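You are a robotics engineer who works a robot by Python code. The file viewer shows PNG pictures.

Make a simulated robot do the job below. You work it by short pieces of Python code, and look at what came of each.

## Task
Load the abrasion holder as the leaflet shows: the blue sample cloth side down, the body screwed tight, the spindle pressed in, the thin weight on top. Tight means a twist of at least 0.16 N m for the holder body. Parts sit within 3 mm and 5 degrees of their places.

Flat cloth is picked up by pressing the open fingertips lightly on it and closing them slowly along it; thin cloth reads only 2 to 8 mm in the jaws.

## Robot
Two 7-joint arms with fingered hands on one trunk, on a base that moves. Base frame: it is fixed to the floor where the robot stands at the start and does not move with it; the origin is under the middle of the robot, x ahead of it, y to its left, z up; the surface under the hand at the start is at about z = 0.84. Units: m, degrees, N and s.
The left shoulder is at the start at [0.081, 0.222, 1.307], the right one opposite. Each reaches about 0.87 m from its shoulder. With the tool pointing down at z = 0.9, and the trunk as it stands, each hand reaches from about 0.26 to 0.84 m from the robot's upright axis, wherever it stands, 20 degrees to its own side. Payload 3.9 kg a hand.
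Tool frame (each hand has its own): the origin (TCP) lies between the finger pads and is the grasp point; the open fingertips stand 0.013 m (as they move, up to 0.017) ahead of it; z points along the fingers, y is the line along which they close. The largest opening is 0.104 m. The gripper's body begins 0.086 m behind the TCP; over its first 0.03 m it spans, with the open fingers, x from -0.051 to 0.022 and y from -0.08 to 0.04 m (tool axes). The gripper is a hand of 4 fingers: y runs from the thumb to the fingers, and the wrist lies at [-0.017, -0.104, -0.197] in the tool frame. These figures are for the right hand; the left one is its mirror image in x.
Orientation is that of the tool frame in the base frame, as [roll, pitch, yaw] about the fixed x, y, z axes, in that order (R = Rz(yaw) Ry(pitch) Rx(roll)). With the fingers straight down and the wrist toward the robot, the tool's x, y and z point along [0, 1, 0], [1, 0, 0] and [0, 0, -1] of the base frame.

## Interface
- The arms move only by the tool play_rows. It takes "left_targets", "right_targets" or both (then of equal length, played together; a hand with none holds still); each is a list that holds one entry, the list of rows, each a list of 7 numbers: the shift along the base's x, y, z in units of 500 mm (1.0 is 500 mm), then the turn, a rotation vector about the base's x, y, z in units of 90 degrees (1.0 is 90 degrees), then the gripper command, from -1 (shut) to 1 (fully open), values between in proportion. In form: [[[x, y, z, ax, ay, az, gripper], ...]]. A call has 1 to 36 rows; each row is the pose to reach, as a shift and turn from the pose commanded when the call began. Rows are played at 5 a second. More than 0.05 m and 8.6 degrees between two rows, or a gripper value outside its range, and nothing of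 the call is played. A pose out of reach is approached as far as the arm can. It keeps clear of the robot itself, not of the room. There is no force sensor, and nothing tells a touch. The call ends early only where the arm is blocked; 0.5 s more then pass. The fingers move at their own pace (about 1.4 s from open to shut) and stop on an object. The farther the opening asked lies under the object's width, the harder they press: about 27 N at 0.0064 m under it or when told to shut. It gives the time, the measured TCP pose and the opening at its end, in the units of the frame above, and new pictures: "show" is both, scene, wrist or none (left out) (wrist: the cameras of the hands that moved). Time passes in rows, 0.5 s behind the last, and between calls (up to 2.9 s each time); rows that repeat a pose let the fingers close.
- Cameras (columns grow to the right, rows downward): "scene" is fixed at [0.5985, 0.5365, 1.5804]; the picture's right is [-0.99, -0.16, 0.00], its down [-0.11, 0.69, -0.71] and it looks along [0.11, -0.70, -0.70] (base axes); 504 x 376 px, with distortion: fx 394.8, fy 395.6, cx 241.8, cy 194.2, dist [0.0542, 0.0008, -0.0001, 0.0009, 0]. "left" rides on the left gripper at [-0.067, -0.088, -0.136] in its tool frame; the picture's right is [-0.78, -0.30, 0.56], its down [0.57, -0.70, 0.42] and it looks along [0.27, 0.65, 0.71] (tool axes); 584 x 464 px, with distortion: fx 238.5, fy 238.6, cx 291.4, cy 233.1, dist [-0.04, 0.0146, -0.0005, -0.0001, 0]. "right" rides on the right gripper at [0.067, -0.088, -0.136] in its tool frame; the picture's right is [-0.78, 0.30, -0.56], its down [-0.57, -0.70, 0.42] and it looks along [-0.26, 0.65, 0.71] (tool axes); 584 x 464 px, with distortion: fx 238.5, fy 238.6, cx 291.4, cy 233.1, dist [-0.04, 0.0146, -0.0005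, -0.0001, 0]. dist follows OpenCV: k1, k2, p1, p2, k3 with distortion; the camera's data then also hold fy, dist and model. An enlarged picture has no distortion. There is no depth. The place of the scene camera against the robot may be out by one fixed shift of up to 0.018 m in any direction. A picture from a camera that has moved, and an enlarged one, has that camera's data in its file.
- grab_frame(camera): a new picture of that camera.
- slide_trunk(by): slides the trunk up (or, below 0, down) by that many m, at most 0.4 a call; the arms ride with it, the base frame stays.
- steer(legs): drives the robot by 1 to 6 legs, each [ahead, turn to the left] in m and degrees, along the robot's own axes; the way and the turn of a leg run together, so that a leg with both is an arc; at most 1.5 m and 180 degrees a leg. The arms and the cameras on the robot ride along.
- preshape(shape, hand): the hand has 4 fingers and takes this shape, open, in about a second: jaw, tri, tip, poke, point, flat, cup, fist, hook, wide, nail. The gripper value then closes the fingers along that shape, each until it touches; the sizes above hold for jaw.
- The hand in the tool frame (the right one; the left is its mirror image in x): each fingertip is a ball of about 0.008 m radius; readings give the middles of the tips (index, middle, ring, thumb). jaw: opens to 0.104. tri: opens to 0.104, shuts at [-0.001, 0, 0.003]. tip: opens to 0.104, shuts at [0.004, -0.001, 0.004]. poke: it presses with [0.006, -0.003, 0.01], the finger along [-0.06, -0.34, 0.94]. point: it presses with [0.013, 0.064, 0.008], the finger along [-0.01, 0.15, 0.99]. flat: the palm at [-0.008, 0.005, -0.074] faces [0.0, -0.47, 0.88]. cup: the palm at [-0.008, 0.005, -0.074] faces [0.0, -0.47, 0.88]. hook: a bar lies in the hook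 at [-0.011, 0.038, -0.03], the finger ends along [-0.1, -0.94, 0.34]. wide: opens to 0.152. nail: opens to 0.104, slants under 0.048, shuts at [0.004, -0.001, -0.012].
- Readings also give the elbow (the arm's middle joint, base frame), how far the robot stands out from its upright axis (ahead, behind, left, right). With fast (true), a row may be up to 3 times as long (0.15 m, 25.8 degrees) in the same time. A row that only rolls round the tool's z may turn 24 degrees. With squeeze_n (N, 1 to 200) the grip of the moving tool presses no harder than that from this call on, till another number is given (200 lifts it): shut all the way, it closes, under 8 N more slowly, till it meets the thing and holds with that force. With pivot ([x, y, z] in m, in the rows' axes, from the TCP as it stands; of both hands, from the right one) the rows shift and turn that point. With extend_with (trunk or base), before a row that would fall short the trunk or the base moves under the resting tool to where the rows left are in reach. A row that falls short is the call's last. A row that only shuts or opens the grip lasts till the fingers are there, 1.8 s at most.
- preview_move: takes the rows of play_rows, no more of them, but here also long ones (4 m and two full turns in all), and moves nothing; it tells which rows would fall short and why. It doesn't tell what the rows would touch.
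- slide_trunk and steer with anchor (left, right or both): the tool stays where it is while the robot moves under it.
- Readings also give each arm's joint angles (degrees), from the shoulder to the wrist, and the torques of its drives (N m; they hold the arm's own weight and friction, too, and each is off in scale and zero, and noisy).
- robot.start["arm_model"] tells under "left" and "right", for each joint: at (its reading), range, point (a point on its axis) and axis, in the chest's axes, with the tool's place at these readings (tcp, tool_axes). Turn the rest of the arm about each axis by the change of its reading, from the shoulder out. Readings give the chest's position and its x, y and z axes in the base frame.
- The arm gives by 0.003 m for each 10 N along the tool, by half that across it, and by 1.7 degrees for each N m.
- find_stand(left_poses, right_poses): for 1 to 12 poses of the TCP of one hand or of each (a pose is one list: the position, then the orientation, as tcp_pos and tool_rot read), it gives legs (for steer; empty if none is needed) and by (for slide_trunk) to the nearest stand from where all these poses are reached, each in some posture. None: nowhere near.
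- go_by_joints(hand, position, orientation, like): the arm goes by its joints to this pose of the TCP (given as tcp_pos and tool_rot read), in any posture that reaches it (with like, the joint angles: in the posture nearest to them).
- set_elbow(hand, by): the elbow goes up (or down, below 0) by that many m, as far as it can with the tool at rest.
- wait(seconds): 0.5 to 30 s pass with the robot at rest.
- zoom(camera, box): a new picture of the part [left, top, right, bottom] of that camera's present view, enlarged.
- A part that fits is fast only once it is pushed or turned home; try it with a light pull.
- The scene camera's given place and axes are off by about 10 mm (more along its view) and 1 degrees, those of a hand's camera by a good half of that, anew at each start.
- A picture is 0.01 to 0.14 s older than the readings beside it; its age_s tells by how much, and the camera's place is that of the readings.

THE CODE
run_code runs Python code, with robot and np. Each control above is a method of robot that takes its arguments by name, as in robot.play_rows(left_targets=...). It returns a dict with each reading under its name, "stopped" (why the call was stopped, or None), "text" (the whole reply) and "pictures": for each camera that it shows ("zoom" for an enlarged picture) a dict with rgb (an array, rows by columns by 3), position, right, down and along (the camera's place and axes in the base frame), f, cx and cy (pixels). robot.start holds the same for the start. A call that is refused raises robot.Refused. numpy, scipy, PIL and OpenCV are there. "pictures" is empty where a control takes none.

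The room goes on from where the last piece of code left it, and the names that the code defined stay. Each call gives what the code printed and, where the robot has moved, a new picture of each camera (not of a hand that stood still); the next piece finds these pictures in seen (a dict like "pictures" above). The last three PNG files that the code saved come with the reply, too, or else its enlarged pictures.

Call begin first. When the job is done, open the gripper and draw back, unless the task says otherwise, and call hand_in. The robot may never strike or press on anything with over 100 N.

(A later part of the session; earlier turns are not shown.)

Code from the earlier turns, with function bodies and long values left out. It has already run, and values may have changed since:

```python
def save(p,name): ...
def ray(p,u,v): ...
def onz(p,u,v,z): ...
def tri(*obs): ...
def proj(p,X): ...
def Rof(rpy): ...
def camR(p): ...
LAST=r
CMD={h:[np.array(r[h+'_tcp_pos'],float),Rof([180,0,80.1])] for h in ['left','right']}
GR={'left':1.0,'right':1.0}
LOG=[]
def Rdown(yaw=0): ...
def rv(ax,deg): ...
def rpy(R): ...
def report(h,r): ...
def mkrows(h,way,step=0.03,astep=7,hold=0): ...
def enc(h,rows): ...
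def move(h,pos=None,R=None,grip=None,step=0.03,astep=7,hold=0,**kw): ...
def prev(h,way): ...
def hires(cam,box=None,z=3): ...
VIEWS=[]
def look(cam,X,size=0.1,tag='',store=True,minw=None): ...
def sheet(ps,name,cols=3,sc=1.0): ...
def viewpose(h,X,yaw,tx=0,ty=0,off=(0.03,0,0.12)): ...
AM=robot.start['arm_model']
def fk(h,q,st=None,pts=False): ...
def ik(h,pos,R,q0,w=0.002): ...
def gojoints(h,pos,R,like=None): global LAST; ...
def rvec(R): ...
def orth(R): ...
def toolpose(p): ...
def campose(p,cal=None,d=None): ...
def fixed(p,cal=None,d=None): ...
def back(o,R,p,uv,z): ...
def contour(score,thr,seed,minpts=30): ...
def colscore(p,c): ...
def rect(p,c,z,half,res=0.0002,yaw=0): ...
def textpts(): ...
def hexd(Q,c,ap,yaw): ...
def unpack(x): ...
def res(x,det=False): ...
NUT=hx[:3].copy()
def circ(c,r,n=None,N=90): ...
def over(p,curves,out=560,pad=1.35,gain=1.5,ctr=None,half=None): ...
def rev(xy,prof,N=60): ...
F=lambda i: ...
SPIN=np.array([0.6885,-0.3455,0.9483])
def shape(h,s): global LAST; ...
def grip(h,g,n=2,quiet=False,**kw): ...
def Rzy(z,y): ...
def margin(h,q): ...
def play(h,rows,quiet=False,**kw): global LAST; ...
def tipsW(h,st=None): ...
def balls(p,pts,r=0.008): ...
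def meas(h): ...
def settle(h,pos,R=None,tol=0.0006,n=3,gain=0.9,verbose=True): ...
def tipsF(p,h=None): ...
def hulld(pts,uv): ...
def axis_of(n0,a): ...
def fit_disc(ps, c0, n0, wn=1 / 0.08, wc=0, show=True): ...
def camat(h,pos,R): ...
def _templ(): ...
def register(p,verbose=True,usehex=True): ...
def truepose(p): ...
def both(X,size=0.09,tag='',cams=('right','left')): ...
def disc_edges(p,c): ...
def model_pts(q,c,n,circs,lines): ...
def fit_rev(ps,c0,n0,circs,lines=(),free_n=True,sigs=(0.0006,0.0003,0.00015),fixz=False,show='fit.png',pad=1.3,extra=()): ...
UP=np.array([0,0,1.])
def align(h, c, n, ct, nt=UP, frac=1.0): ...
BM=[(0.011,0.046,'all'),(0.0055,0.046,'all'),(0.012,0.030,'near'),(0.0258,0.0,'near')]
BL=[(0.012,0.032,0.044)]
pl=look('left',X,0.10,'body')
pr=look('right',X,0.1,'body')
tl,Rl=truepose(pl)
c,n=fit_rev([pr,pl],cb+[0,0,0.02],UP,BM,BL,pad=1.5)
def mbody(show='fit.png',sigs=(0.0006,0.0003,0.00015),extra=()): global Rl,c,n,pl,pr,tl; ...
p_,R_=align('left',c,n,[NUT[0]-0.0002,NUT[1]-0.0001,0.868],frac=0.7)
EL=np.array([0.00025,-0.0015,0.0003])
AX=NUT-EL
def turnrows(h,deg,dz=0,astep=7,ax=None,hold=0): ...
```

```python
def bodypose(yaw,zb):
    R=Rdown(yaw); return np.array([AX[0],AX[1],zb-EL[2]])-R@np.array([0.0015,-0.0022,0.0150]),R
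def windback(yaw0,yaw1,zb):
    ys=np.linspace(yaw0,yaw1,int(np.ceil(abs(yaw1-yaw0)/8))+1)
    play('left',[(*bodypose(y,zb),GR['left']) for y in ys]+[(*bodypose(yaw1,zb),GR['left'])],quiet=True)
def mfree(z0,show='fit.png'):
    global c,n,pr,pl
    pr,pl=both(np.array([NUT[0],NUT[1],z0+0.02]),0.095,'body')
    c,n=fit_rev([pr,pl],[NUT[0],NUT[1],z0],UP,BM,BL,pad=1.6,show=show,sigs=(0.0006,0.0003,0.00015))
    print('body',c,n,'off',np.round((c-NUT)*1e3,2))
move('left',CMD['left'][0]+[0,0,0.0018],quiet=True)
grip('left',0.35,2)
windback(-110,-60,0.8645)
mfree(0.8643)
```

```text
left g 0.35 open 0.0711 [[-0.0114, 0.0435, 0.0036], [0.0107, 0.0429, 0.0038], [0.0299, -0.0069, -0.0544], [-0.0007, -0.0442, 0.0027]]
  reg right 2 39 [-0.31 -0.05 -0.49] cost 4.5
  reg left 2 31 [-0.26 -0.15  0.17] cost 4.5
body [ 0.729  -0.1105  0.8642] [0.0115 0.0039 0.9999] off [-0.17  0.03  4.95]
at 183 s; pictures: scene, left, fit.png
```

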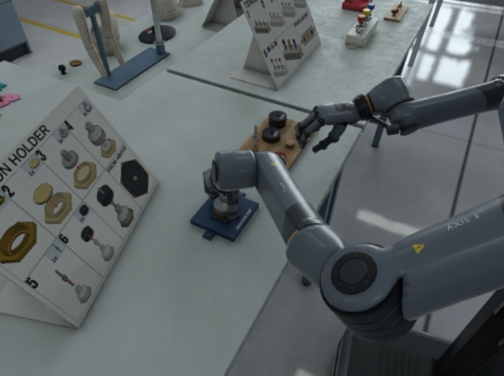

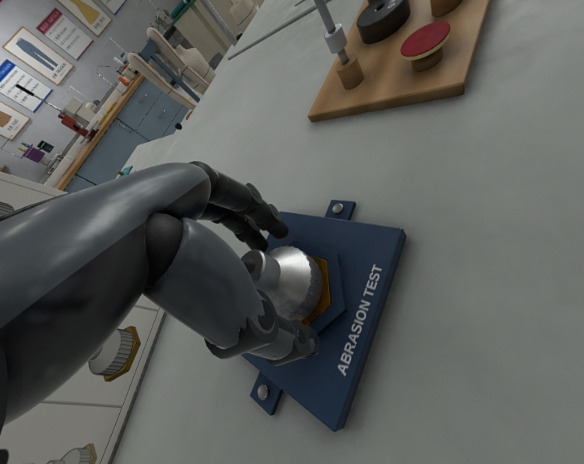

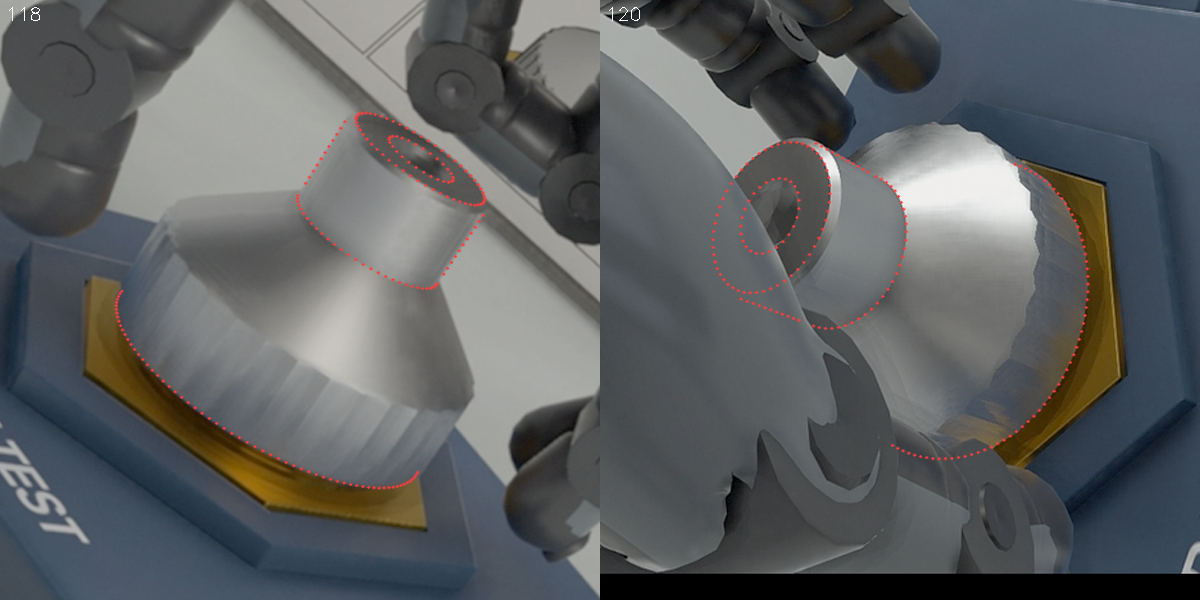

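```python
ZB=c[2]; TOT=110
def stroke(zb,sq=10,y0=25,y1=-110,yfrom=-60,press=0.0012,dz=-0.0005,parts=3):
    windback(yfrom,y0,zb)
    r=grip('left',-1,3,quiet=True,squeeze_n=sq); print('closed',r['left_opening'],r['left_fingertips'],r['left_joint torques'])
    move('left',CMD['left'][0]+[0,0,-press],quiet=True)
    for k in range(parts):
        r=play('left',turnrows('left',(y1-y0)/parts,dz/parts,6),quiet=True)
        e=np.array(r['left_tcp_pos'])-CMD['left'][0]; a=np.degrees(rvec(Rof(r['left_tool_rot'])@CMD['left'][1].T))
        T=r['left_fingertips']
        print('  part',k,'err',np.round(e*1e3,1),np.round(a,1),'tq',r['left_joint torques'][3:],'open',r['left_opening'],T[0],T[1],T[3])
def letgo(zb,y1=-110,press=0.0012):
    move('left',CMD['left'][0]+[0,0,press*0.7],quiet=True)
    grip('left',0.35,2,quiet=True); windback(y1,-60,zb)
stroke(ZB); letgo(ZB); mfree(ZB-0.0005); TOT+=135
```

```text
closed 0.0454 [[-0.0087, 0.0283, 0.0041], [0.0112, 0.0286, 0.0025], [0.0301, -0.0073, -0.059], [-0.0003, -0.0335, 0.0025]] [15.97, 1.4, 4.48, 5.53, -1.67, 0.01, 0.21]
  part 0 err [ 0.5 -1.6  1.1] [ 0.2 -0.1 -0.1] tq [3.68, -1.01, 0.37, 0.1] open 0.044 [-0.0087, 0.0283, 0.0041] [0.0108, 0.0278, 0.0045] [-0.0003, -0.0335, 0.0025]
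  part 1 err [ 2.  -0.7  0.4] [ 0.1 -0.   0.2] tq [2.67, -0.62, 0.63, 0.11] open 0.0438 [-0.0087, 0.0283, 0.0041] [0.0108, 0.0278, 0.0045] [-0.0003, -0.0335, 0.0025]
  part 2 err [0.5 0.1 0.5] [0.1 0.2 0. ] tq [2.97, 0.11, 0.21, 0.07] open 0.0438 [-0.0087, 0.0283, 0.0041] [0.0108, 0.0278, 0.0045] [-0.0003, -0.0335, 0.0025]
  reg right 2 39 [-0.35  0.06 -0.5 ] cost 5.5
  reg left 2 31 [-0.49 -0.07 -0.01] cost 4.3
body [ 0.7288 -0.1108  0.8637] [0.0122 0.0036 0.9999] off [-0.33 -0.26  4.5 ]
at 198 s; pictures: scene, fit.png
```

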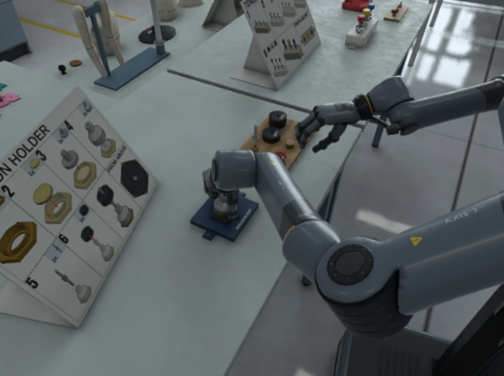

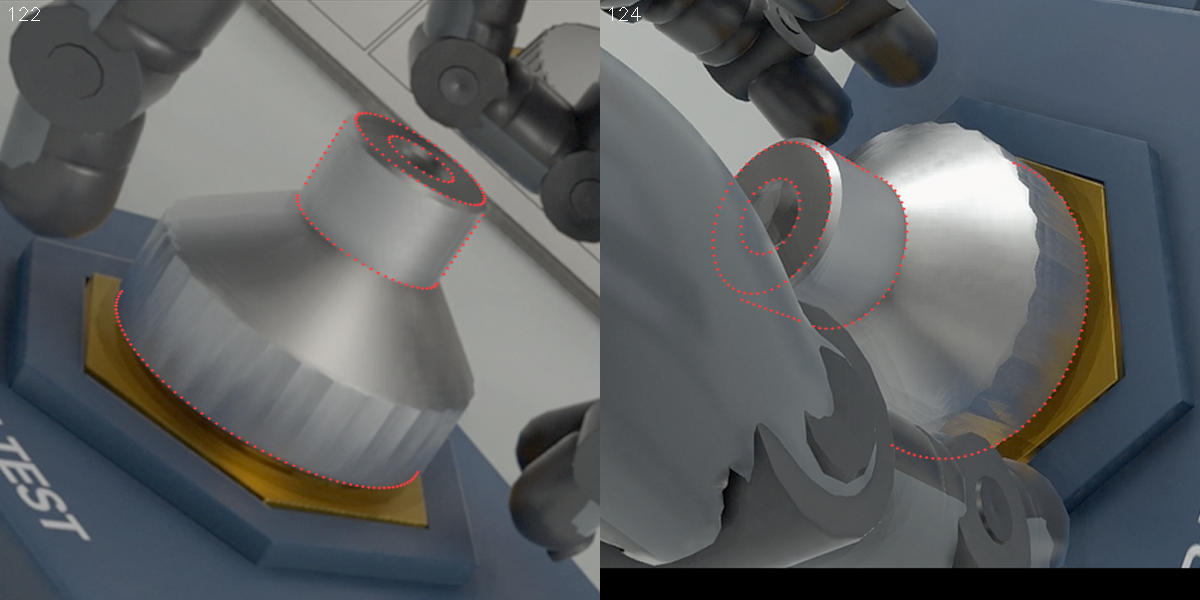

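```python
ZB=c[2]
def flagged():
    r=LAST; T=r['left_fingertips']
    return abs(T[3][0])>0.0025 or abs(T[0][0]+0.009)>0.003 or r['left_opening']<0.040
for s_ in range(2):
    stroke(ZB); fl=flagged(); letgo(ZB); mfree(ZB-0.0005); TOT+=135
    d=ZB-c[2]; ZB=c[2]; print('TOT',TOT,'sank',round(d*1e3,2),'flag',fl)
    if fl or d<0.0002: break
```

```text
closed 0.0444 [[-0.0091, 0.0274, 0.0046], [0.0108, 0.0277, 0.0041], [0.0296, -0.0065, -0.062], [0.0, -0.0343, 0.0031]] [15.44, 2.0, 4.92, 5.43, -1.66, -0.06, 0.18]
  part 0 err [ 0.9 -1.4 -1.5] [ 0.   0.1 -0.1] tq [4.38, -0.87, 0.41, 0.16] open 0.0441 [-0.0091, 0.0274, 0.0046] [0.0108, 0.0277, 0.0041] [0.0, -0.0343, 0.0031]
  part 1 err [ 0.5 -0.6 -0.7] [ 0.2 -0.1  0.1] tq [1.75, -1.01, 0.62, 0.09] open 0.0433 [-0.0091, 0.0274, 0.0046] [0.0108, 0.0277, 0.0041] [0.0, -0.0343, 0.0031]
  part 2 err [ 0.2 -0.8  1.4] [-0.2 -0.2 -0.4] tq [1.92, -0.04, 0.35, 0.08] open 0.0435 [-0.0091, 0.0274, 0.0046] [0.0108, 0.0277, 0.0041] [0.0, -0.0343, 0.0031]
  reg right 2 38 [-0.26 -0.15 -0.45] cost 4.6
  reg left 2 30 [-1.08 -0.45 -0.32] cost 7.7
body [ 0.729  -0.1106  0.8631] [0.0103 0.0001 0.9999] off [-0.19 -0.02  3.94]
TOT 380 sank 0.56 flag False
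closed 0.0442 [[-0.0089, 0.028, 0.0035], [0.0107, 0.0288, 0.004], [0.0303, -0.0082, -0.0594], [0.0001, -0.0347, 0.0032]] [16.18, 1.8, 4.23, 4.34, -1.4, -0.13, 0.11]
  part 0 err [ 0.1 -1.2 -0.9] [0.1 0.1 0.3] tq [4.85, -0.7, 0.45, 0.16] open 0.0439 [-0.0097, 0.0283, 0.0041] [0.0107, 0.0288, 0.004] [0.0002, -0.0331, 0.0031]
  part 1 err [ 0.3 -0.4  0.6] [ 0.1 -0.4  0.1] tq [2.32, -0.68, 0.47, 0.13] open 0.0434 [-0.0093, 0.0273, 0.0048] [0.0115, 0.0272, 0.0048] [-0.0011, -0.0332, 0.0041]
  part 2 err [ 1.  -1.5  1.7] [ 0.1  0.1 -0.1] tq [2.69, 0.5, -0.3, 0.24] open 0.043 [-0.0093, 0.0273, 0.0048] [0.0115, 0.0272, 0.0048] [0.0, -0.0341, 0.0032]
  reg right 2 39 [-0.24 -0.15 -0.48] cost 4.5
  reg left 2 31 [ 0.07 -0.15 -0.17] cost 4.2
body [ 0.7289 -0.1105  0.8627] [ 0.0095 -0.0023  1.    ] off [-0.24  0.03  3.47]
TOT 515 sank 0.47 flag False
at 229 s; pictures: scene, fit.png
```

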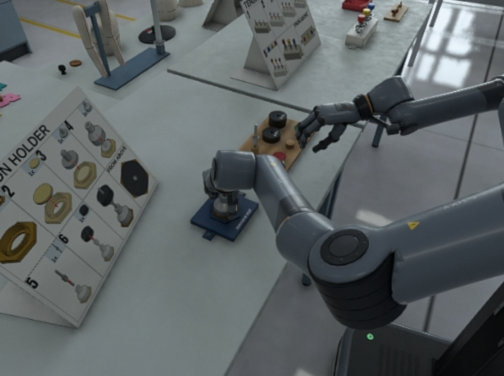

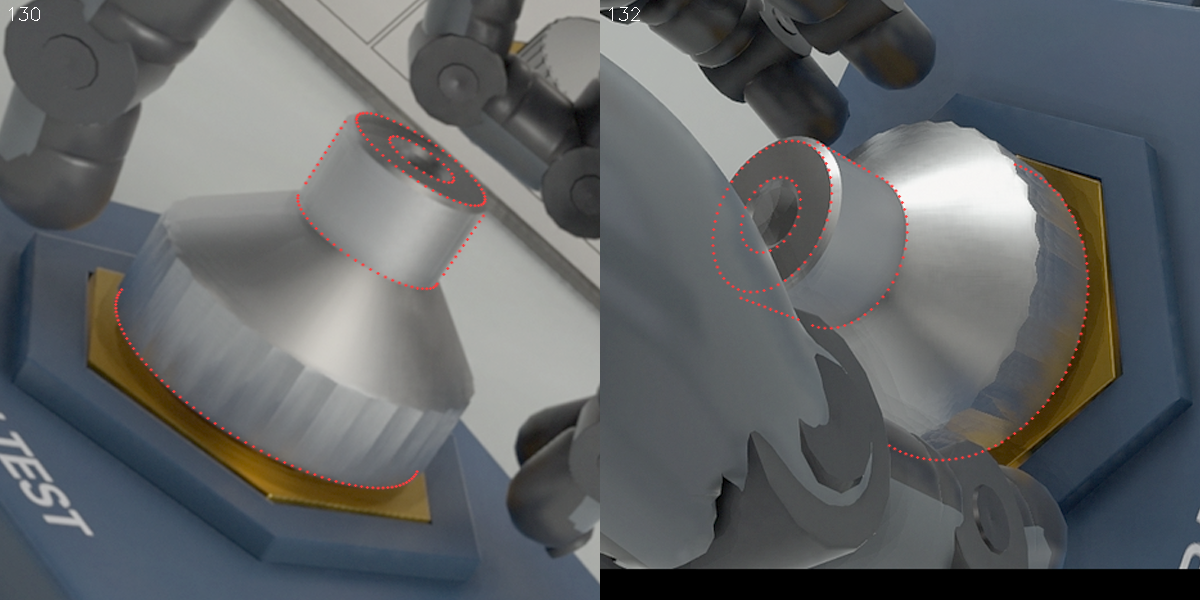

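```python
print(LAST['left_joint angles'],LAST['left_elbow'])
for s_ in range(2):
    stroke(ZB); fl=flagged(); print(LAST['left_joint angles']); letgo(ZB); mfree(ZB-0.0005); TOT+=135
    d=ZB-c[2]; ZB=c[2]; print('TOT',TOT,'sank',round(d*1e3,2),'flag',fl,LAST['left_joint angles'],LAST['left_elbow'])
    if fl or d<0.0002: break
```

```text
[54.5, 38.5, -77.0, 85.9, 55.5, -35.4, 16.5] [0.4974, 0.2606, 1.1849]
closed 0.0433 [[-0.0087, 0.0271, 0.0045], [0.0108, 0.0287, 0.0044], [0.0309, -0.0074, -0.0571], [-0.0003, -0.0354, 0.0032]] [14.85, 2.03, 4.7, 4.78, -1.34, -0.25, 0.13]
  part 0 err [ 1.2 -0.8  0.5] [ 0.1 -0.  -0.5] tq [4.63, -0.71, 0.51, 0.09] open 0.0431 [-0.0088, 0.0259, 0.0047] [0.0112, 0.027, 0.0033] [0.0, -0.0339, 0.0023]
  part 1 err [ 0.7 -1.5  1.3] [-0.1 -0.  -0.1] tq [2.17, -0.65, 0.39, 0.1] open 0.0433 [-0.0088, 0.0259, 0.0047] [0.0112, 0.027, 0.0033] [-0.0004, -0.0351, 0.0025]
  part 2 err [ 0.3 -1.2 -0.4] [ 0.   0.3 -0.3] tq [1.01, -0.21, -0.32, 0.19] open 0.043 [-0.0088, 0.0259, 0.0047] [0.0112, 0.027, 0.0033] [-0.0004, -0.0351, 0.0025]
[61.7, 24.5, -67.1, 55.2, 106.0, -61.3, -73.0]
  reg right 2 40 [-0.39  0.37 -0.21] cost 4.8
  reg left 2 31 [-0.18 -0.18 -0.15] cost 3.1
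body [ 0.7289 -0.1106  0.862 ] [ 0.0105 -0.0006  0.9999] off [-0.26 -0.02  2.83]
TOT 650 sank 0.63 flag False [57.9, 39.5, -82.0, 86.1, 56.4, -32.5, 19.9] [0.507, 0.2591, 1.1973]
closed 0.0439 [[-0.0087, 0.0293, 0.0041], [0.0107, 0.0286, 0.0051], [0.0307, -0.0074, -0.0623], [0.0, -0.0331, 0.0029]] [16.24, 3.14, 5.7, 3.98, -1.54, -0.03, 0.17]
  part 0 err [-1.  -0.5  1.2] [ 0.3 -0.1 -0.1] tq [3.16, -0.81, 0.26, 0.08] open 0.0439 [-0.0087, 0.0293, 0.0041] [0.0107, 0.0286, 0.0051] [0.0, -0.0331, 0.0029]
  part 1 err [ 0.5 -0.4  0.6] [ 0.1 -0.4  0.2] tq [1.46, -0.72, 0.91, 0.13] open 0.0438 [-0.0087, 0.0293, 0.0041] [0.0116, 0.0276, 0.0033] [0.0, -0.0331, 0.0029]
  part 2 err [ 1.1 -0.7  1.1] [-0.1 -0.1 -0. ] tq [2.3, 0.48, 0.18, 0.14] open 0.0427 [-0.0084, 0.0279, 0.0041] [0.011, 0.0278, 0.0039] [0.0001, -0.0346, 0.0029]
[63.6, 25.5, -70.7, 55.7, 109.5, -59.4, -73.1]
  reg right 2 36 [-0.27 -0.26 -0.68] cost 5.4
  reg left 2 30 [-0.04 -0.38  0.11] cost 2.8
body [ 0.7289 -0.1107  0.8615] [0.0113 0.0044 0.9999] off [-0.24 -0.2   2.3 ]
TOT 785 sank 0.54 flag False [61.5, 39.8, -87.7, 85.6, 57.1, -28.7, 23.5] [0.5122, 0.2543, 1.2156]
at 260 s; pictures: scene, fit.png
```

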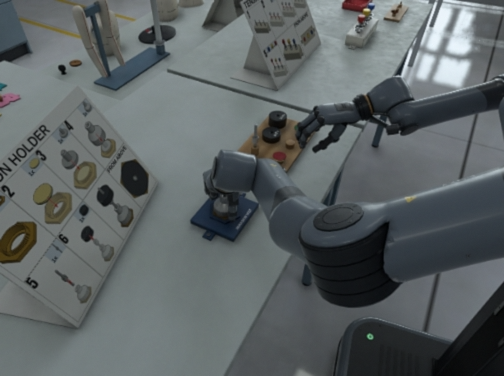

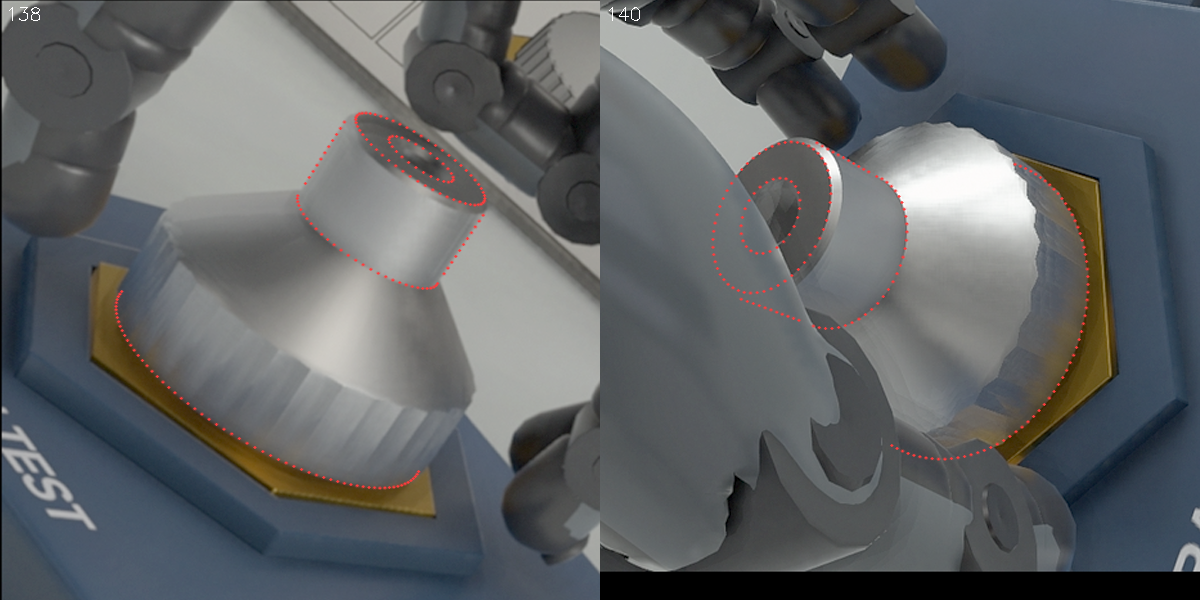

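```python
def elbow(h,by):
    global LAST
    r=robot.set_elbow(hand=h,by=by); LAST=r; report(h,r); print(r[h+'_elbow']); return r
elbow('left',-0.10)
for s_ in range(2):
    stroke(ZB); fl=flagged(); letgo(ZB); mfree(ZB-0.0005); TOT+=135
    d=ZB-c[2]; ZB=c[2]; print('TOT',TOT,'sank',round(d*1e3,2),'flag',fl,LAST['left_joint angles'],LAST['left_elbow'])
    if fl or d<0.0003: break
```

```text
left t 260.8 pos [ 0.7292 -0.1136  0.8765] err mm [ 0.5 -1.9 -0.2] deg [-0.   0.2  0.1] open 0.0716 J [40.4, 30.1, -55.9, 84.2, 48.5, -47.9, 3.1] stop None
[0.4601, 0.2432, 1.1221]
closed 0.0448 [[-0.009, 0.0274, 0.0032], [0.0105, 0.0281, 0.0039], [0.0301, -0.0073, -0.0558], [0.0006, -0.034, 0.0026]] [14.68, 0.56, 3.31, 5.45, -1.43, 0.03, 0.11]
  part 0 err [ 0.8 -1.6  0.2] [0.2 0.2 0.1] tq [5.49, -1.0, 0.38, 0.12] open 0.0425 [-0.009, 0.0274, 0.0032] [0.0104, 0.0269, 0.0039] [0.0006, -0.034, 0.0026]
  part 1 err [ 0.5 -2.4  0.6] [-0.  -0.2  0.1] tq [3.01, -0.48, 0.49, 0.15] open 0.0425 [-0.0087, 0.0262, 0.0042] [0.0104, 0.0269, 0.0039] [0.0015, -0.0344, 0.0025]
  part 2 err [-0.2 -2.4  0.3] [-0.2 -0.2  0.1] tq [2.15, -0.09, 0.24, 0.07] open 0.0425 [-0.0087, 0.0262, 0.0042] [0.0104, 0.0269, 0.0039] [-0.0003, -0.035, 0.0031]
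  reg right 2 39 [ 0.04 -0.13  0.11] cost 3.2
  reg left 2 30 [-0.71  0.41 -0.15] cost 5.3
body [ 0.7291 -0.1107  0.8608] [0.0092 0.0039 1.    ] off [-0.12 -0.15  1.63]
TOT 920 sank 0.67 flag False [46.8, 35.0, -66.4, 85.2, 51.7, -41.3, 10.2] [0.4799, 0.2567, 1.1503]
closed 0.0445 [[-0.0084, 0.0283, 0.0033], [0.0103, 0.0274, 0.0037], [0.0303, -0.0067, -0.057], [0.0002, -0.0341, 0.0031]] [14.84, 1.02, 3.89, 5.75, -1.44, 0.0, 0.14]
  part 0 err [ 0.  -1.4  0.2] [-0.1 -0.3 -0.1] tq [4.48, -0.42, 0.13, -0.01] open 0.0425 [-0.0094, 0.0278, 0.0039] [0.0107, 0.0286, 0.0032] [0.0002, -0.0341, 0.0031]
  part 1 err [ 0.7 -1.2 -0.3] [ 0.  -0.1 -0.1] tq [3.02, -0.55, 0.47, 0.25] open 0.0425 [-0.0085, 0.0271, 0.004] [0.0115, 0.0271, 0.004] [0.0002, -0.0341, 0.0031]
  part 2 err [ 1.2 -2.2  0.5] [-0.2  0.2 -0.1] tq [2.19, -0.14, 0.03, 0.01] open 0.0425 [-0.0085, 0.0271, 0.004] [0.0115, 0.0271, 0.004] [0.0002, -0.0341, 0.0031]
  reg right 2 38 [-0.11 -0.42 -0.44] cost 4.0
  reg left 2 30 [0.1  0.16 0.05] cost 3.9
body [ 0.729  -0.1107  0.8603] [0.0083 0.0033 1.    ] off [-0.2  -0.18  1.12]
TOT 1055 sank 0.52 flag False [49.8, 36.2, -70.3, 85.1, 53.8, -39.3, 12.1] [0.4883, 0.2569, 1.1644]
at 292 s; pictures: scene, fit.png
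```

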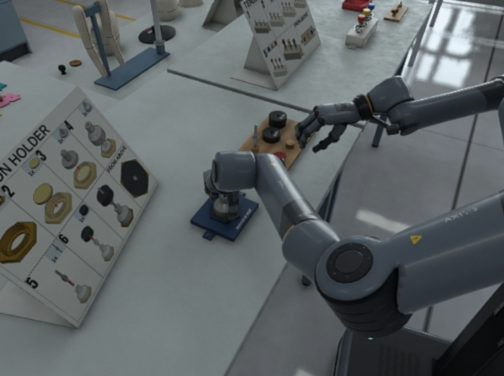

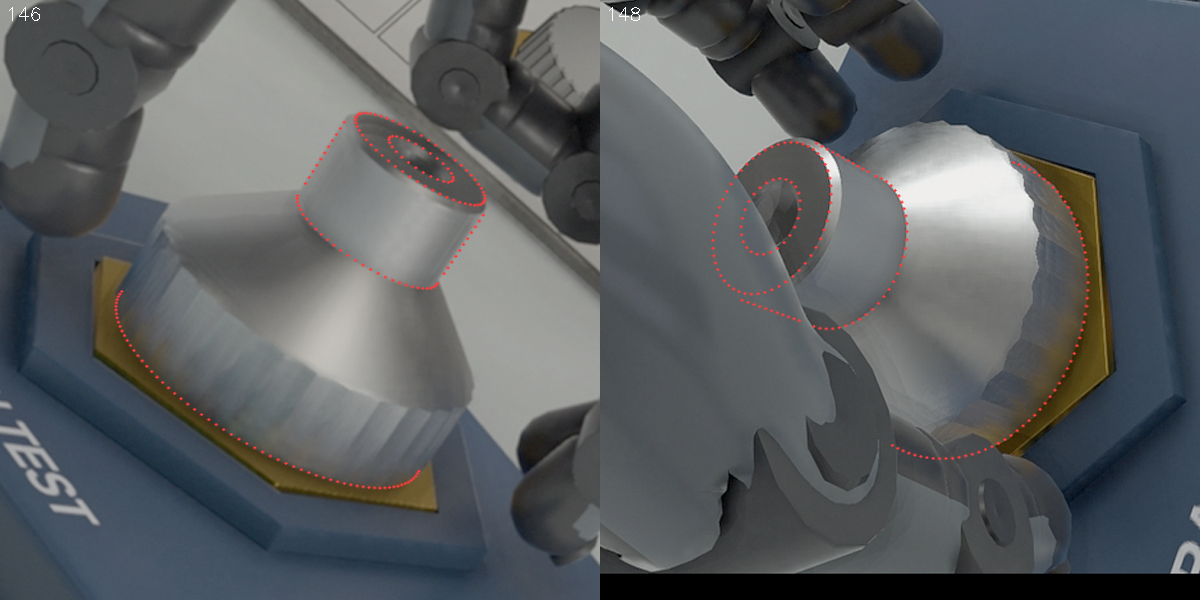

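```python
def frames(h,q,st):
    m=AM[h];R=np.eye(3);t=np.zeros(3);P=[];Ax=[];Rs=[]
    C=np.array(st['chest axes']).T;c=np.array(st['chest position'])
    for i in range(7):
        p=np.array(m['point'][i]);P.append(C@(R@p+t)+c);Ax.append(C@R@np.array(m['axis'][i]))
        Ri=rv(m['axis'][i],q[i]-m['at'][i]); t=t+R@(p-Ri@p); R=R@Ri; Rs.append(C@R)
    return np.array(P),np.array(Ax),Rs
def greg(h,st):
    P,Ax,Rs=frames(h,st[h+'_joint angles'],st); Y=np.zeros((7,7*4+7))
    for i in range(7):
        w=np.cross(UP,Ax[i])*9.81
        for j in range(i,7):
            Y[i,4*j]=w@(P[j]-P[i]); Y[i,4*j+1:4*j+4]=w@Rs[j]
        Y[i,28+i]=1
    return Y
GM={}
for h in ('left','right'):
    sts=[l[3] for l in LOG if (h=='right' and l[3]['time_s']>33) or (h=='left' and (l[3]['time_s']<160 or l[3]['left_opening']>0.06))]
    Y=np.array([greg(h,s) for s in sts]);T=np.array([s[h+'_joint torques'] for s in sts])
    sg=np.array([0.4,0.4,0.25,0.25,0.06,0.06,0.03])
    A_=(Y/sg[None,:,None]).reshape(-1,35);b_=(T/sg).ravel()
    th=np.linalg.solve(A_.T@A_+1e-2*np.eye(35),A_.T@b_); GM[h]=th
    print(h,len(sts),'res std',(T-Y@th).std(0))
def wrench(h,sts,pt,mt=0.08,ft=20):
    # wrench that the hand puts on the thing, about pt
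    st=sts[-1];P,Ax,Rs=frames(h,st[h+'_joint angles'],st)
    J=np.array([np.r_[np.cross(Ax[i],pt-P[i]),Ax[i]] for i in range(7)])
    d=np.mean([np.array(s[h+'_joint torques'])-greg(h,s)@GM[h] for s in sts],0)
    sg=np.array([0.5,0.5,0.3,0.3,0.07,0.07,0.03])*np.sqrt(0.5+0.5/len(sts))
    W=J/sg[:,None];Pm=np.diag(1/np.array([ft,ft,ft*2,mt,mt,2.0])**2);Cv=np.linalg.inv(W.T@W+Pm)
    return Cv@W.T@(d/sg),np.sqrt(np.diag(Cv)),d
for l in LOG:
    s=l[3]
    if l[0]=='left' and s['time_s']>172 and s['left_opening']<0.05 and s['left_tool_rot'][2]<100:
        w,sd,d=wrench('left',[s],np.array([NUT[0],NUT[1],0.873])); print(s['time_s'],round(s['left_tool_rot'][2]-90),np.round(w,2),np.round(sd[5],2))
```

```text
left 107 res std [0.3882 0.3505 0.3107 0.2906 0.0647 0.0759 0.0415]
right 150 res std [0.2063 0.3272 0.0891 0.1374 0.0393 0.0482 0.0198]
172.7 0 [-0.73 -0.07 -1.11 -0.01  0.01  0.03] 0.05
173.1 0 [ 1.43  0.17 -5.11  0.04 -0.07  0.08] 0.05
175.7 -55 [-0.85  2.29 -1.8  -0.   -0.   -0.11] 0.06
178.4 -110 [-0.32 -0.2  -3.21  0.04 -0.01  0.05] 0.05
178.8 -110 [-0.81  0.79  0.22  0.01 -0.01  0.08] 0.05
190.0 -20 [ 1.39 -0.68 -3.98  0.01 -0.01 -0.03] 0.05
192.0 -65 [-0.42 -0.47 -1.37 -0.01  0.04 -0.08] 0.06
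194.0 -110 [-0.82 -2.12 -3.88  0.01 -0.01 -0.08] 0.05
194.5 -110 [-0.45 -0.64 -0.96  0.01 -0.01 -0.01] 0.05
205.8 -20 [-0.92 -0.54 -1.1   0.    0.06  0.  ] 0.05
207.7 -65 [ 0.74  0.89  0.62  0.03  0.03 -0.02] 0.06
209.6 -110 [ 0.47 -1.08 -0.37 -0.01  0.02 -0.06] 0.06
209.9 -110 [ 0.59 -1.61  1.73  0.04 -0.01 -0.06] 0.06
221.2 -20 [-2.72 -0.58 -0.8  -0.01  0.02 -0.02] 0.05
223.2 -65 [-1.91  1.48  1.41  0.    0.02 -0.06] 0.06
225.2 -110 [-3.35 -1.28 -2.5   0.01  0.   -0.02] 0.06
225.6 -110 [-3.34  1.67  1.58 -0.02  0.   -0.1 ] 0.06
236.7 -20 [-2.73 -0.7  -1.22 -0.01  0.   -0.1 ] 0.05
238.6 -65 [-2.28  0.8  -0.19  0.05 -0.02 -0.1 ] 0.06
240.6 -110 [-1.08  1.99  0.45 -0.01  0.01 -0.01] 0.05
240.8 -110 [-1.16  2.54  0.03  0.05 -0.01  0.02] 0.05
251.7 -20 [-0.84  0.07 -2.4  -0.02  0.02 -0.07] 0.05
253.6 -65 [ 0.22 -2.38 -2.69  0.02 -0.   -0.06] 0.06
255.5 -110 [-1.8  -3.07 -3.12 -0.    0.   -0.05] 0.06
255.7 -110 [-1.96 -2.53 -2.73  0.01  0.01 -0.02] 0.06
268.4 -20 [-1.58  0.55  0.21 -0.05  0.03 -0.05] 0.05
270.3 -65 [-1.09 -0.06 -1.62 -0.01  0.04 -0.04] 0.06
272.2 -110 [ 0.38 -0.33 -0.51 -0.04  0.03 -0.07] 0.06
272.6 -110 [ 1.56  0.1   1.39  0.01  0.01 -0.15] 0.06
283.9 -20 [-3.46  0.33 -3.15  0.01 -0.   -0.13] 0.05
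285.9 -65 [-1.38  0.07 -1.64 -0.01 -0.01  0.11] 0.06
287.9 -110 [-0.1   0.05 -0.4  -0.01  0.01 -0.17] 0.06
288.1 -110 [ 0.2   0.3  -0.96  0.07 -0.02 -0.04] 0.06
at 292 s; pictures: none, as the robot has not moved
```

```python
PT=np.array([NUT[0],NUT[1],0.871])
def samples(h,k=2):
    global LAST
    out=[LAST]
    for i in range(k):
        LAST=robot.wait(seconds=0.5); out.append(LAST)
    return out
def yawof(h): return (rpy(CMD[h][1])[2]-90+180)%360-180
def fine(y1=-110,part=15,lim=-0.3,dzp=-0.00006):
    while yawof('left')>y1+1:
        r=play('left',turnrows('left',-part,dzp*part/15,5),quiet=True)
        w,sd,d=wrench('left',[r],PT); T=r['left_fingertips']
        if w[5]<-0.2: w,sd,d=wrench('left',samples('left'),PT)
        a=np.degrees(rvec(Rof(r['left_tool_rot'])@CMD['left'][1].T))
        print(round(yawof('left')),'w',np.round(w,2),'lag',round(a[2],1),'open',r['left_opening'],T[0],T[1],T[3])
        if w[5]<lim or flagged(): return True
    return False
windback(-60,25,ZB)
r=grip('left',-1,3,squeeze_n=10)
move('left',CMD['left'][0]+[0,0,-0.0008],quiet=True)
hit=fine(); print(hit)
OBD=np.array([0.0015,-0.0022,0.0148]);NBD=np.array([0,0,-1.]); mbody(sigs=(0.0005,0.0002))
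```

```text
left g -1 open 0.0446 [[-0.0092, 0.0259, 0.0041], [0.011, 0.0289, 0.0035], [0.03, -0.0067, -0.0573], [0.0003, -0.0342, 0.0024]]
10 w [-2.24 -0.62 -2.37 -0.01  0.02 -0.01] lag -0.2 open 0.0429 [-0.0092, 0.0259, 0.0041] [0.011, 0.0289, 0.0035] [0.0003, -0.0342, 0.0024]
-5 w [-0.81 -0.08 -3.03  0.01 -0.03 -0.07] lag -0.2 open 0.0429 [-0.0092, 0.0259, 0.0041] [0.011, 0.0289, 0.0035] [0.0003, -0.0342, 0.0024]
-20 w [-0.07  0.62 -2.89  0.02  0.   -0.04] lag -0.1 open 0.0429 [-0.0092, 0.0259, 0.0041] [0.011, 0.0289, 0.0035] [0.0003, -0.0342, 0.0024]
-35 w [-0.35  1.83 -0.93 -0.   -0.04 -0.03] lag -0.1 open 0.0429 [-0.0092, 0.0259, 0.0041] [0.011, 0.0289, 0.0035] [0.0003, -0.0342, 0.0024]
-50 w [-0.38  0.86 -0.74  0.04  0.01 -0.02] lag 0.2 open 0.0428 [-0.0092, 0.0259, 0.0041] [0.011, 0.0289, 0.0035] [0.0003, -0.0342, 0.0024]
-65 w [-0.49  1.28  0.07 -0.03  0.02 -0.17] lag 0.2 open 0.0428 [-0.0092, 0.0259, 0.0041] [0.011, 0.0289, 0.0035] [0.0003, -0.0342, 0.0024]
-80 w [-0.07  0.09 -0.62  0.02  0.03 -0.08] lag -0.3 open 0.0429 [-0.0092, 0.0259, 0.0041] [0.011, 0.0289, 0.0035] [0.0003, -0.0342, 0.0024]
-95 w [ 0.75  0.22 -1.55 -0.03  0.01 -0.07] lag 0.3 open 0.0433 [-0.0092, 0.0259, 0.0041] [0.011, 0.0289, 0.0035] [0.0003, -0.0342, 0.0024]
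-110 w [ 0.96 -0.22 -0.6   0.02  0.   -0.06] lag -0.1 open 0.0433 [-0.0092, 0.0259, 0.0041] [0.011, 0.0289, 0.0035] [0.0003, -0.0342, 0.0024]
False
  reg right 2 18 [-0.54  0.03 -0.78] cost 5.6
  reg left 2 36 [-0.09  0.15 -0.24] cost 5.4
body [ 0.7288 -0.1106  0.8598] [ 0.0102 -0.0064  0.9999] off [-0.35 -0.02  0.64] in tool [ 0.0019 -0.0018  0.0137] [ 0.0142  0.0014 -0.9999] tool-cmd [-0.4 -1.  -0.1]
at 306 s; pictures: scene, left, fit.png
```

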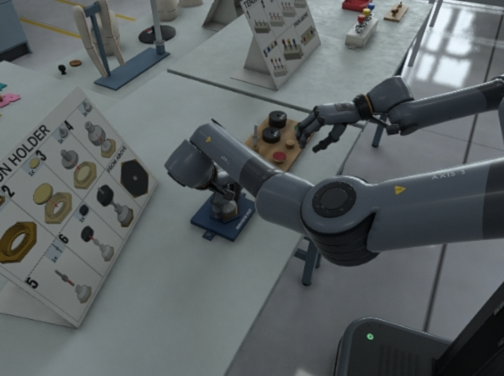

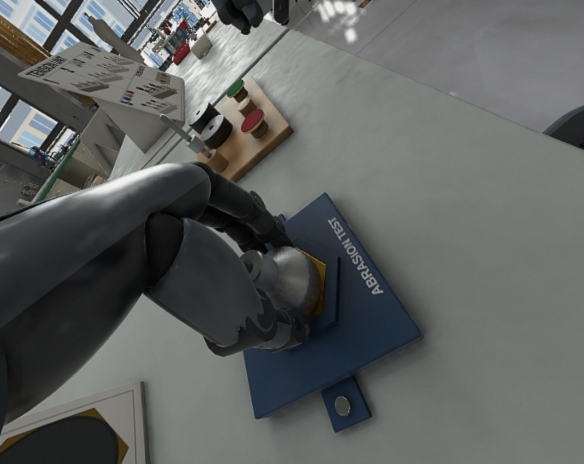

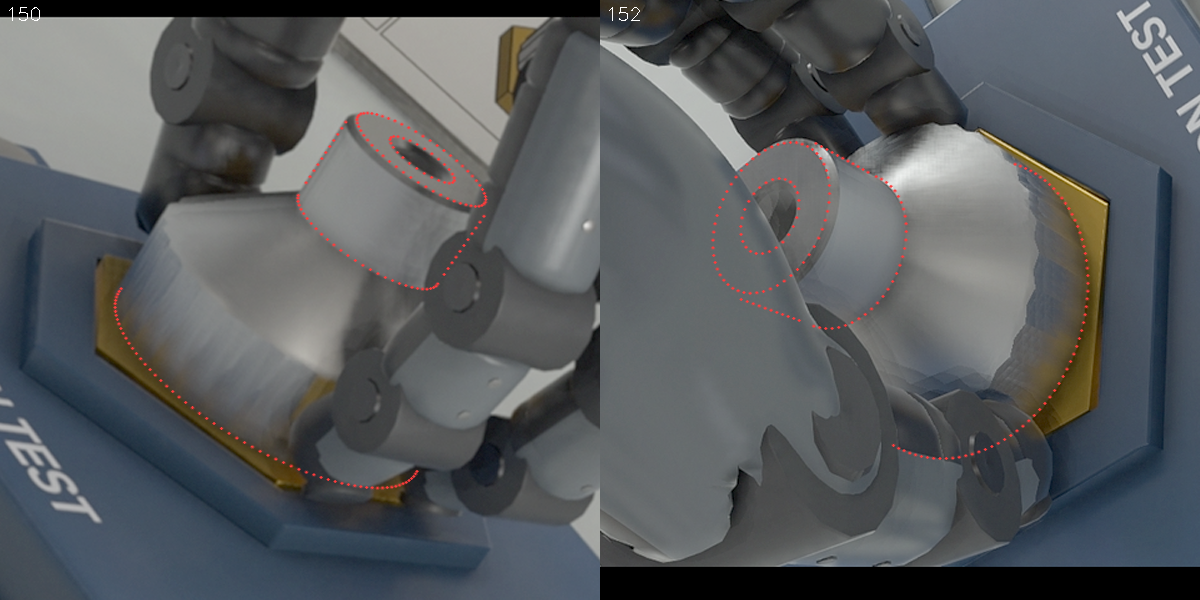

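```python
move('left',CMD['left'][0]+[0,0,0.0006],quiet=True)
grip('left',0.35,2,quiet=True); ZG=0.8608
windback(-110,25,ZG)
r=grip('left',-1,3,squeeze_n=10)
move('left',CMD['left'][0]+[0,0,-0.0005],quiet=True)
hit=fine(); print(hit)
mbody(sigs=(0.0005,0.0002))
```

```text
left g -1 open 0.0443 [[-0.0087, 0.0287, 0.0039], [0.0106, 0.0277, 0.0037], [0.03, -0.0055, -0.062], [-0.0006, -0.034, 0.003]]
10 w [-0.11 -1.5   0.35 -0.05  0.04  0.04] lag -0.1 open 0.0442 [-0.0087, 0.0287, 0.0039] [0.0106, 0.0277, 0.0037] [-0.0006, -0.034, 0.003]
-5 w [-0.33  1.06 -0.47  0.    0.03 -0.19] lag 0.1 open 0.043 [-0.0088, 0.0267, 0.0037] [0.0106, 0.0277, 0.0037] [-0.0017, -0.0322, 0.0035]
-20 w [ 1.57  4.61 -0.13  0.01  0.03 -0.5 ] lag 0.8 open 0.0433 [-0.0088, 0.0267, 0.0037] [0.0106, 0.0277, 0.0037] [-0.0028, -0.0333, 0.0033]
True
  reg right 2 33 [-0.54  0.3  -0.5 ] cost 5.6
  reg left 2 26 [ 0.04 -1.   -0.12] cost 6.7
body [ 0.726  -0.1119  0.8609] [0.0063 0.0077 1.    ] off [-3.16 -1.31  1.74] in tool [ 0.0019 -0.0045  0.0134] [ 0.0071  0.0026 -1.    ] tool-cmd [-0.8 -3.9 -0.5]
at 320 s; pictures: scene, left, fit.png
```

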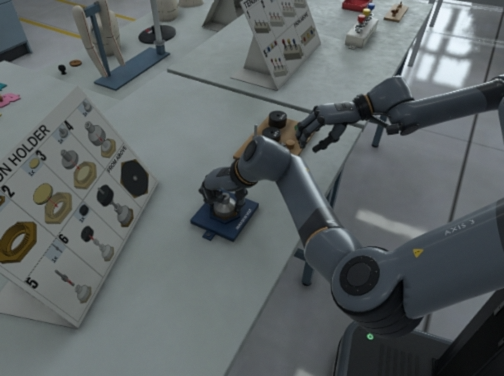

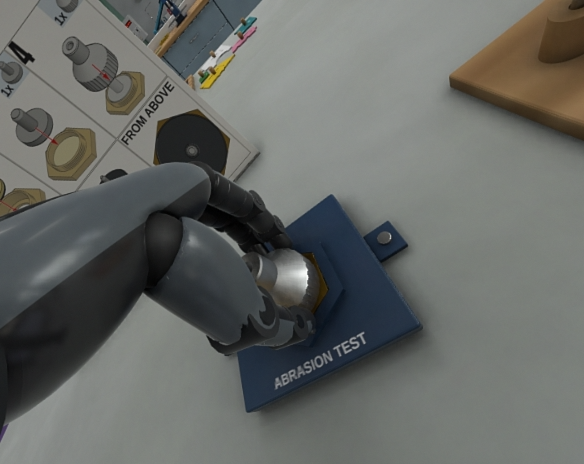

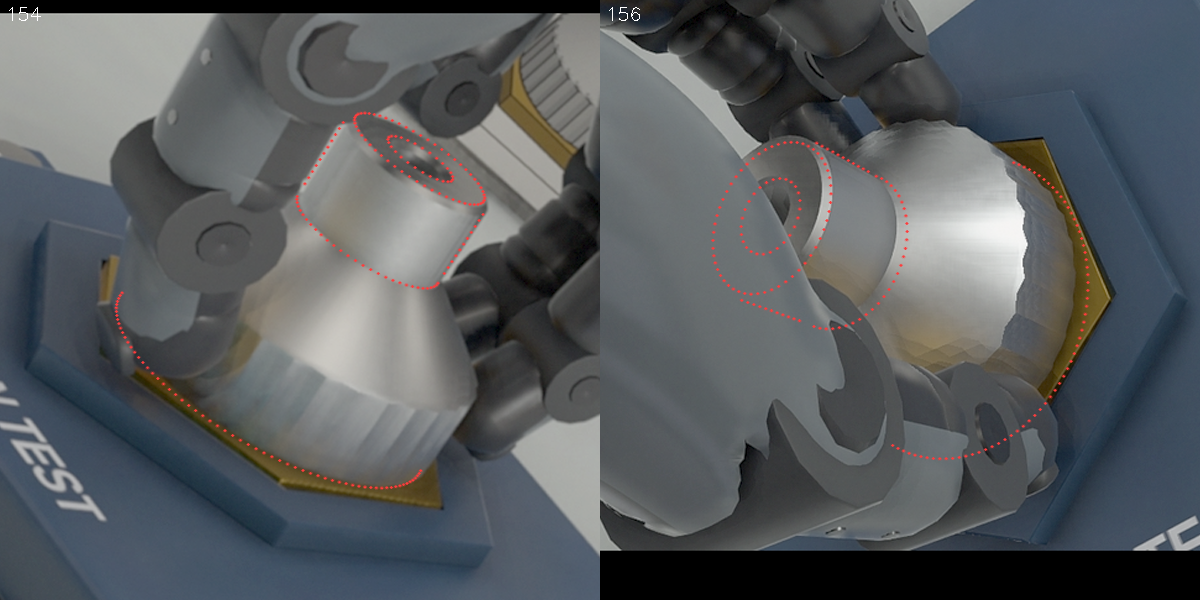

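```python
w,sd,d=wrench('left',samples('left'),PT); print(np.round(w,2),np.round(sd,2))
grip('left',0.35,2)
w,sd,d=wrench('left',samples('left'),PT); print('open',np.round(w,2))
move('left',CMD['left'][0]+[0,0,0.055],step=0.015,quiet=True)
move('left',[NUT[0]+0.02,NUT[1]+0.02,0.96],Rdown(-60),hold=1)
mfree(0.8597)
```

```text
[ 1.46  5.05  0.09 -0.    0.02 -0.51] [0.67 0.51 0.7  0.07 0.07 0.05]
left g 0.35 open 0.0726 [[-0.0109, 0.0416, 0.0035], [0.0109, 0.0423, 0.0037], [0.0306, -0.0066, -0.0549], [0.0008, -0.0433, 0.0031]]
open [-0.9   0.22  0.71  0.01 -0.02  0.03]
left t 326.0 pos [ 0.7499 -0.0926  0.9591] err mm [ 0.7 -2.1 -0.9] deg [-0.2 -0.2 -0. ] open 0.0726 J [53.0, 43.3, -63.4, 92.9, 61.2, -47.1, 9.0] stop None
  reg right 2 40 [-0.24  0.07 -0.21] cost 2.9
  reg left 2 49 [-0.15  0.05  0.17] cost 6.4
body [ 0.7291 -0.1104  0.8597] [ 0.0064 -0.0028  1.    ] off [-0.1   0.17  0.52]
at 326 s; pictures: scene, left, fit.png
```

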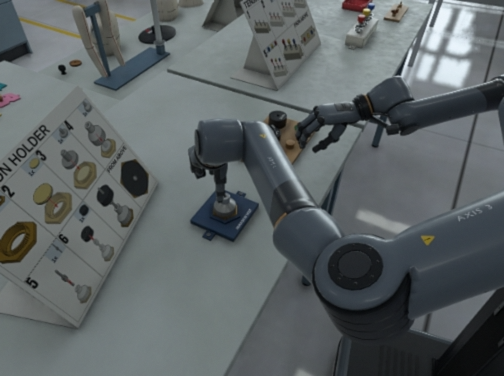

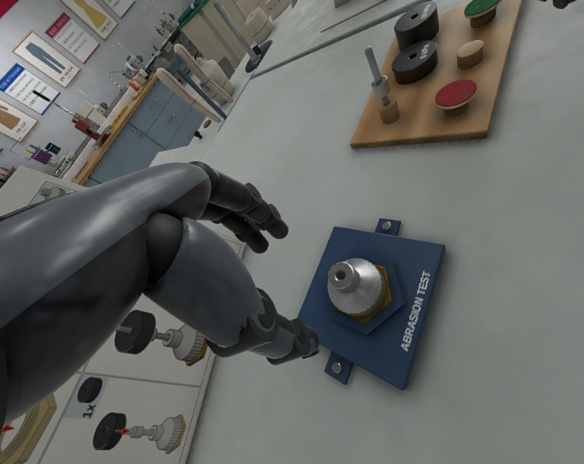

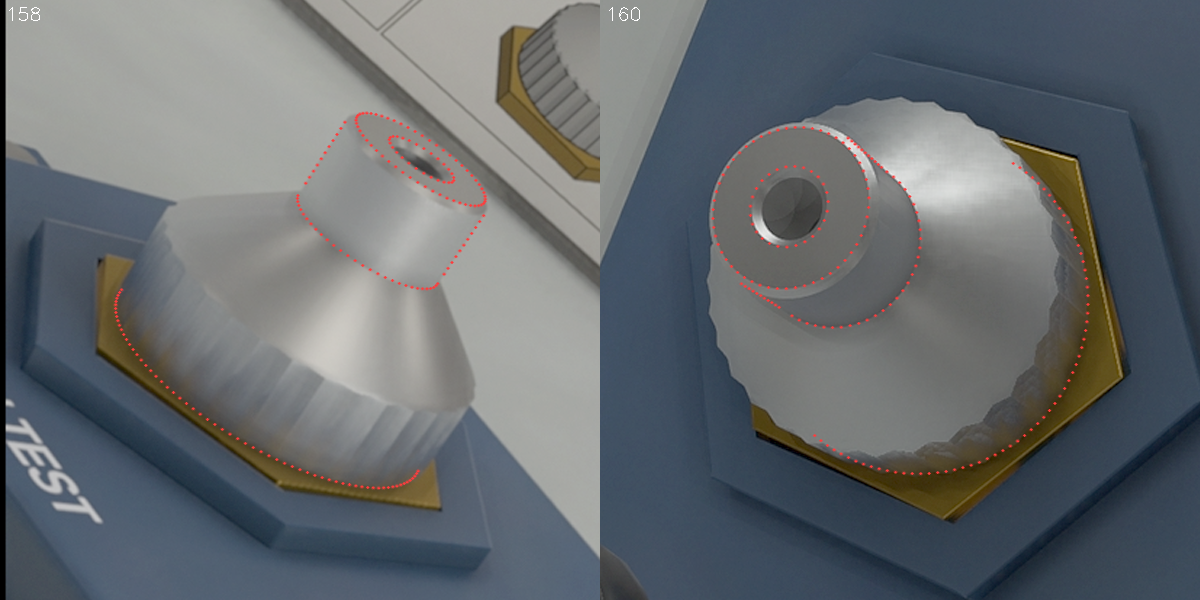

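```python
HOLE=np.array([0.7293,-0.1105,0.9057])
OBSL=(np.array([0.70,0.07,0.955]),Rdown(-57)@rv([1,0,0],-30))
cm=camat('left',*OBSL); print(cm['position'],proj(cm,[NUT,NUT+[0,0,0.15]]))
move('left',[0.72,0.0,1.0],grip=-0.6,quiet=True)
move('left',*OBSL,hold=1)
SM=[(0.009,0.0075,'all'),(0.009,-0.0075,'near')];SL=[(0.004,0.012,0.043),(0.009,-0.006,0.006),(0.004,-0.022,-0.012)]
cs,ns=fit_rev([VIEWS[i] for i in(7,21,20)],[SPIN[0],SPIN[1],0.9005],UP,SM,SL,pad=1.3,sigs=(0.0004,0.0002)); print(cs,ns)
```

```text
[0.5669 0.1515 1.023 ] [[372.6751 227.6711]
 [306.8965 136.6257]]
left t 329.1 pos [0.7012 0.0694 0.9543] err mm [ 1.2 -0.6 -0.7] deg [-0.1  0.   0. ] open 0.0191 J [32.5, 79.4, -67.9, 114.6, 72.5, 6.6, -5.9] stop None
[ 0.6887 -0.3458  0.8995] [0.0081 0.0048 1.    ]
at 329 s; pictures: scene, left, fit.png
```

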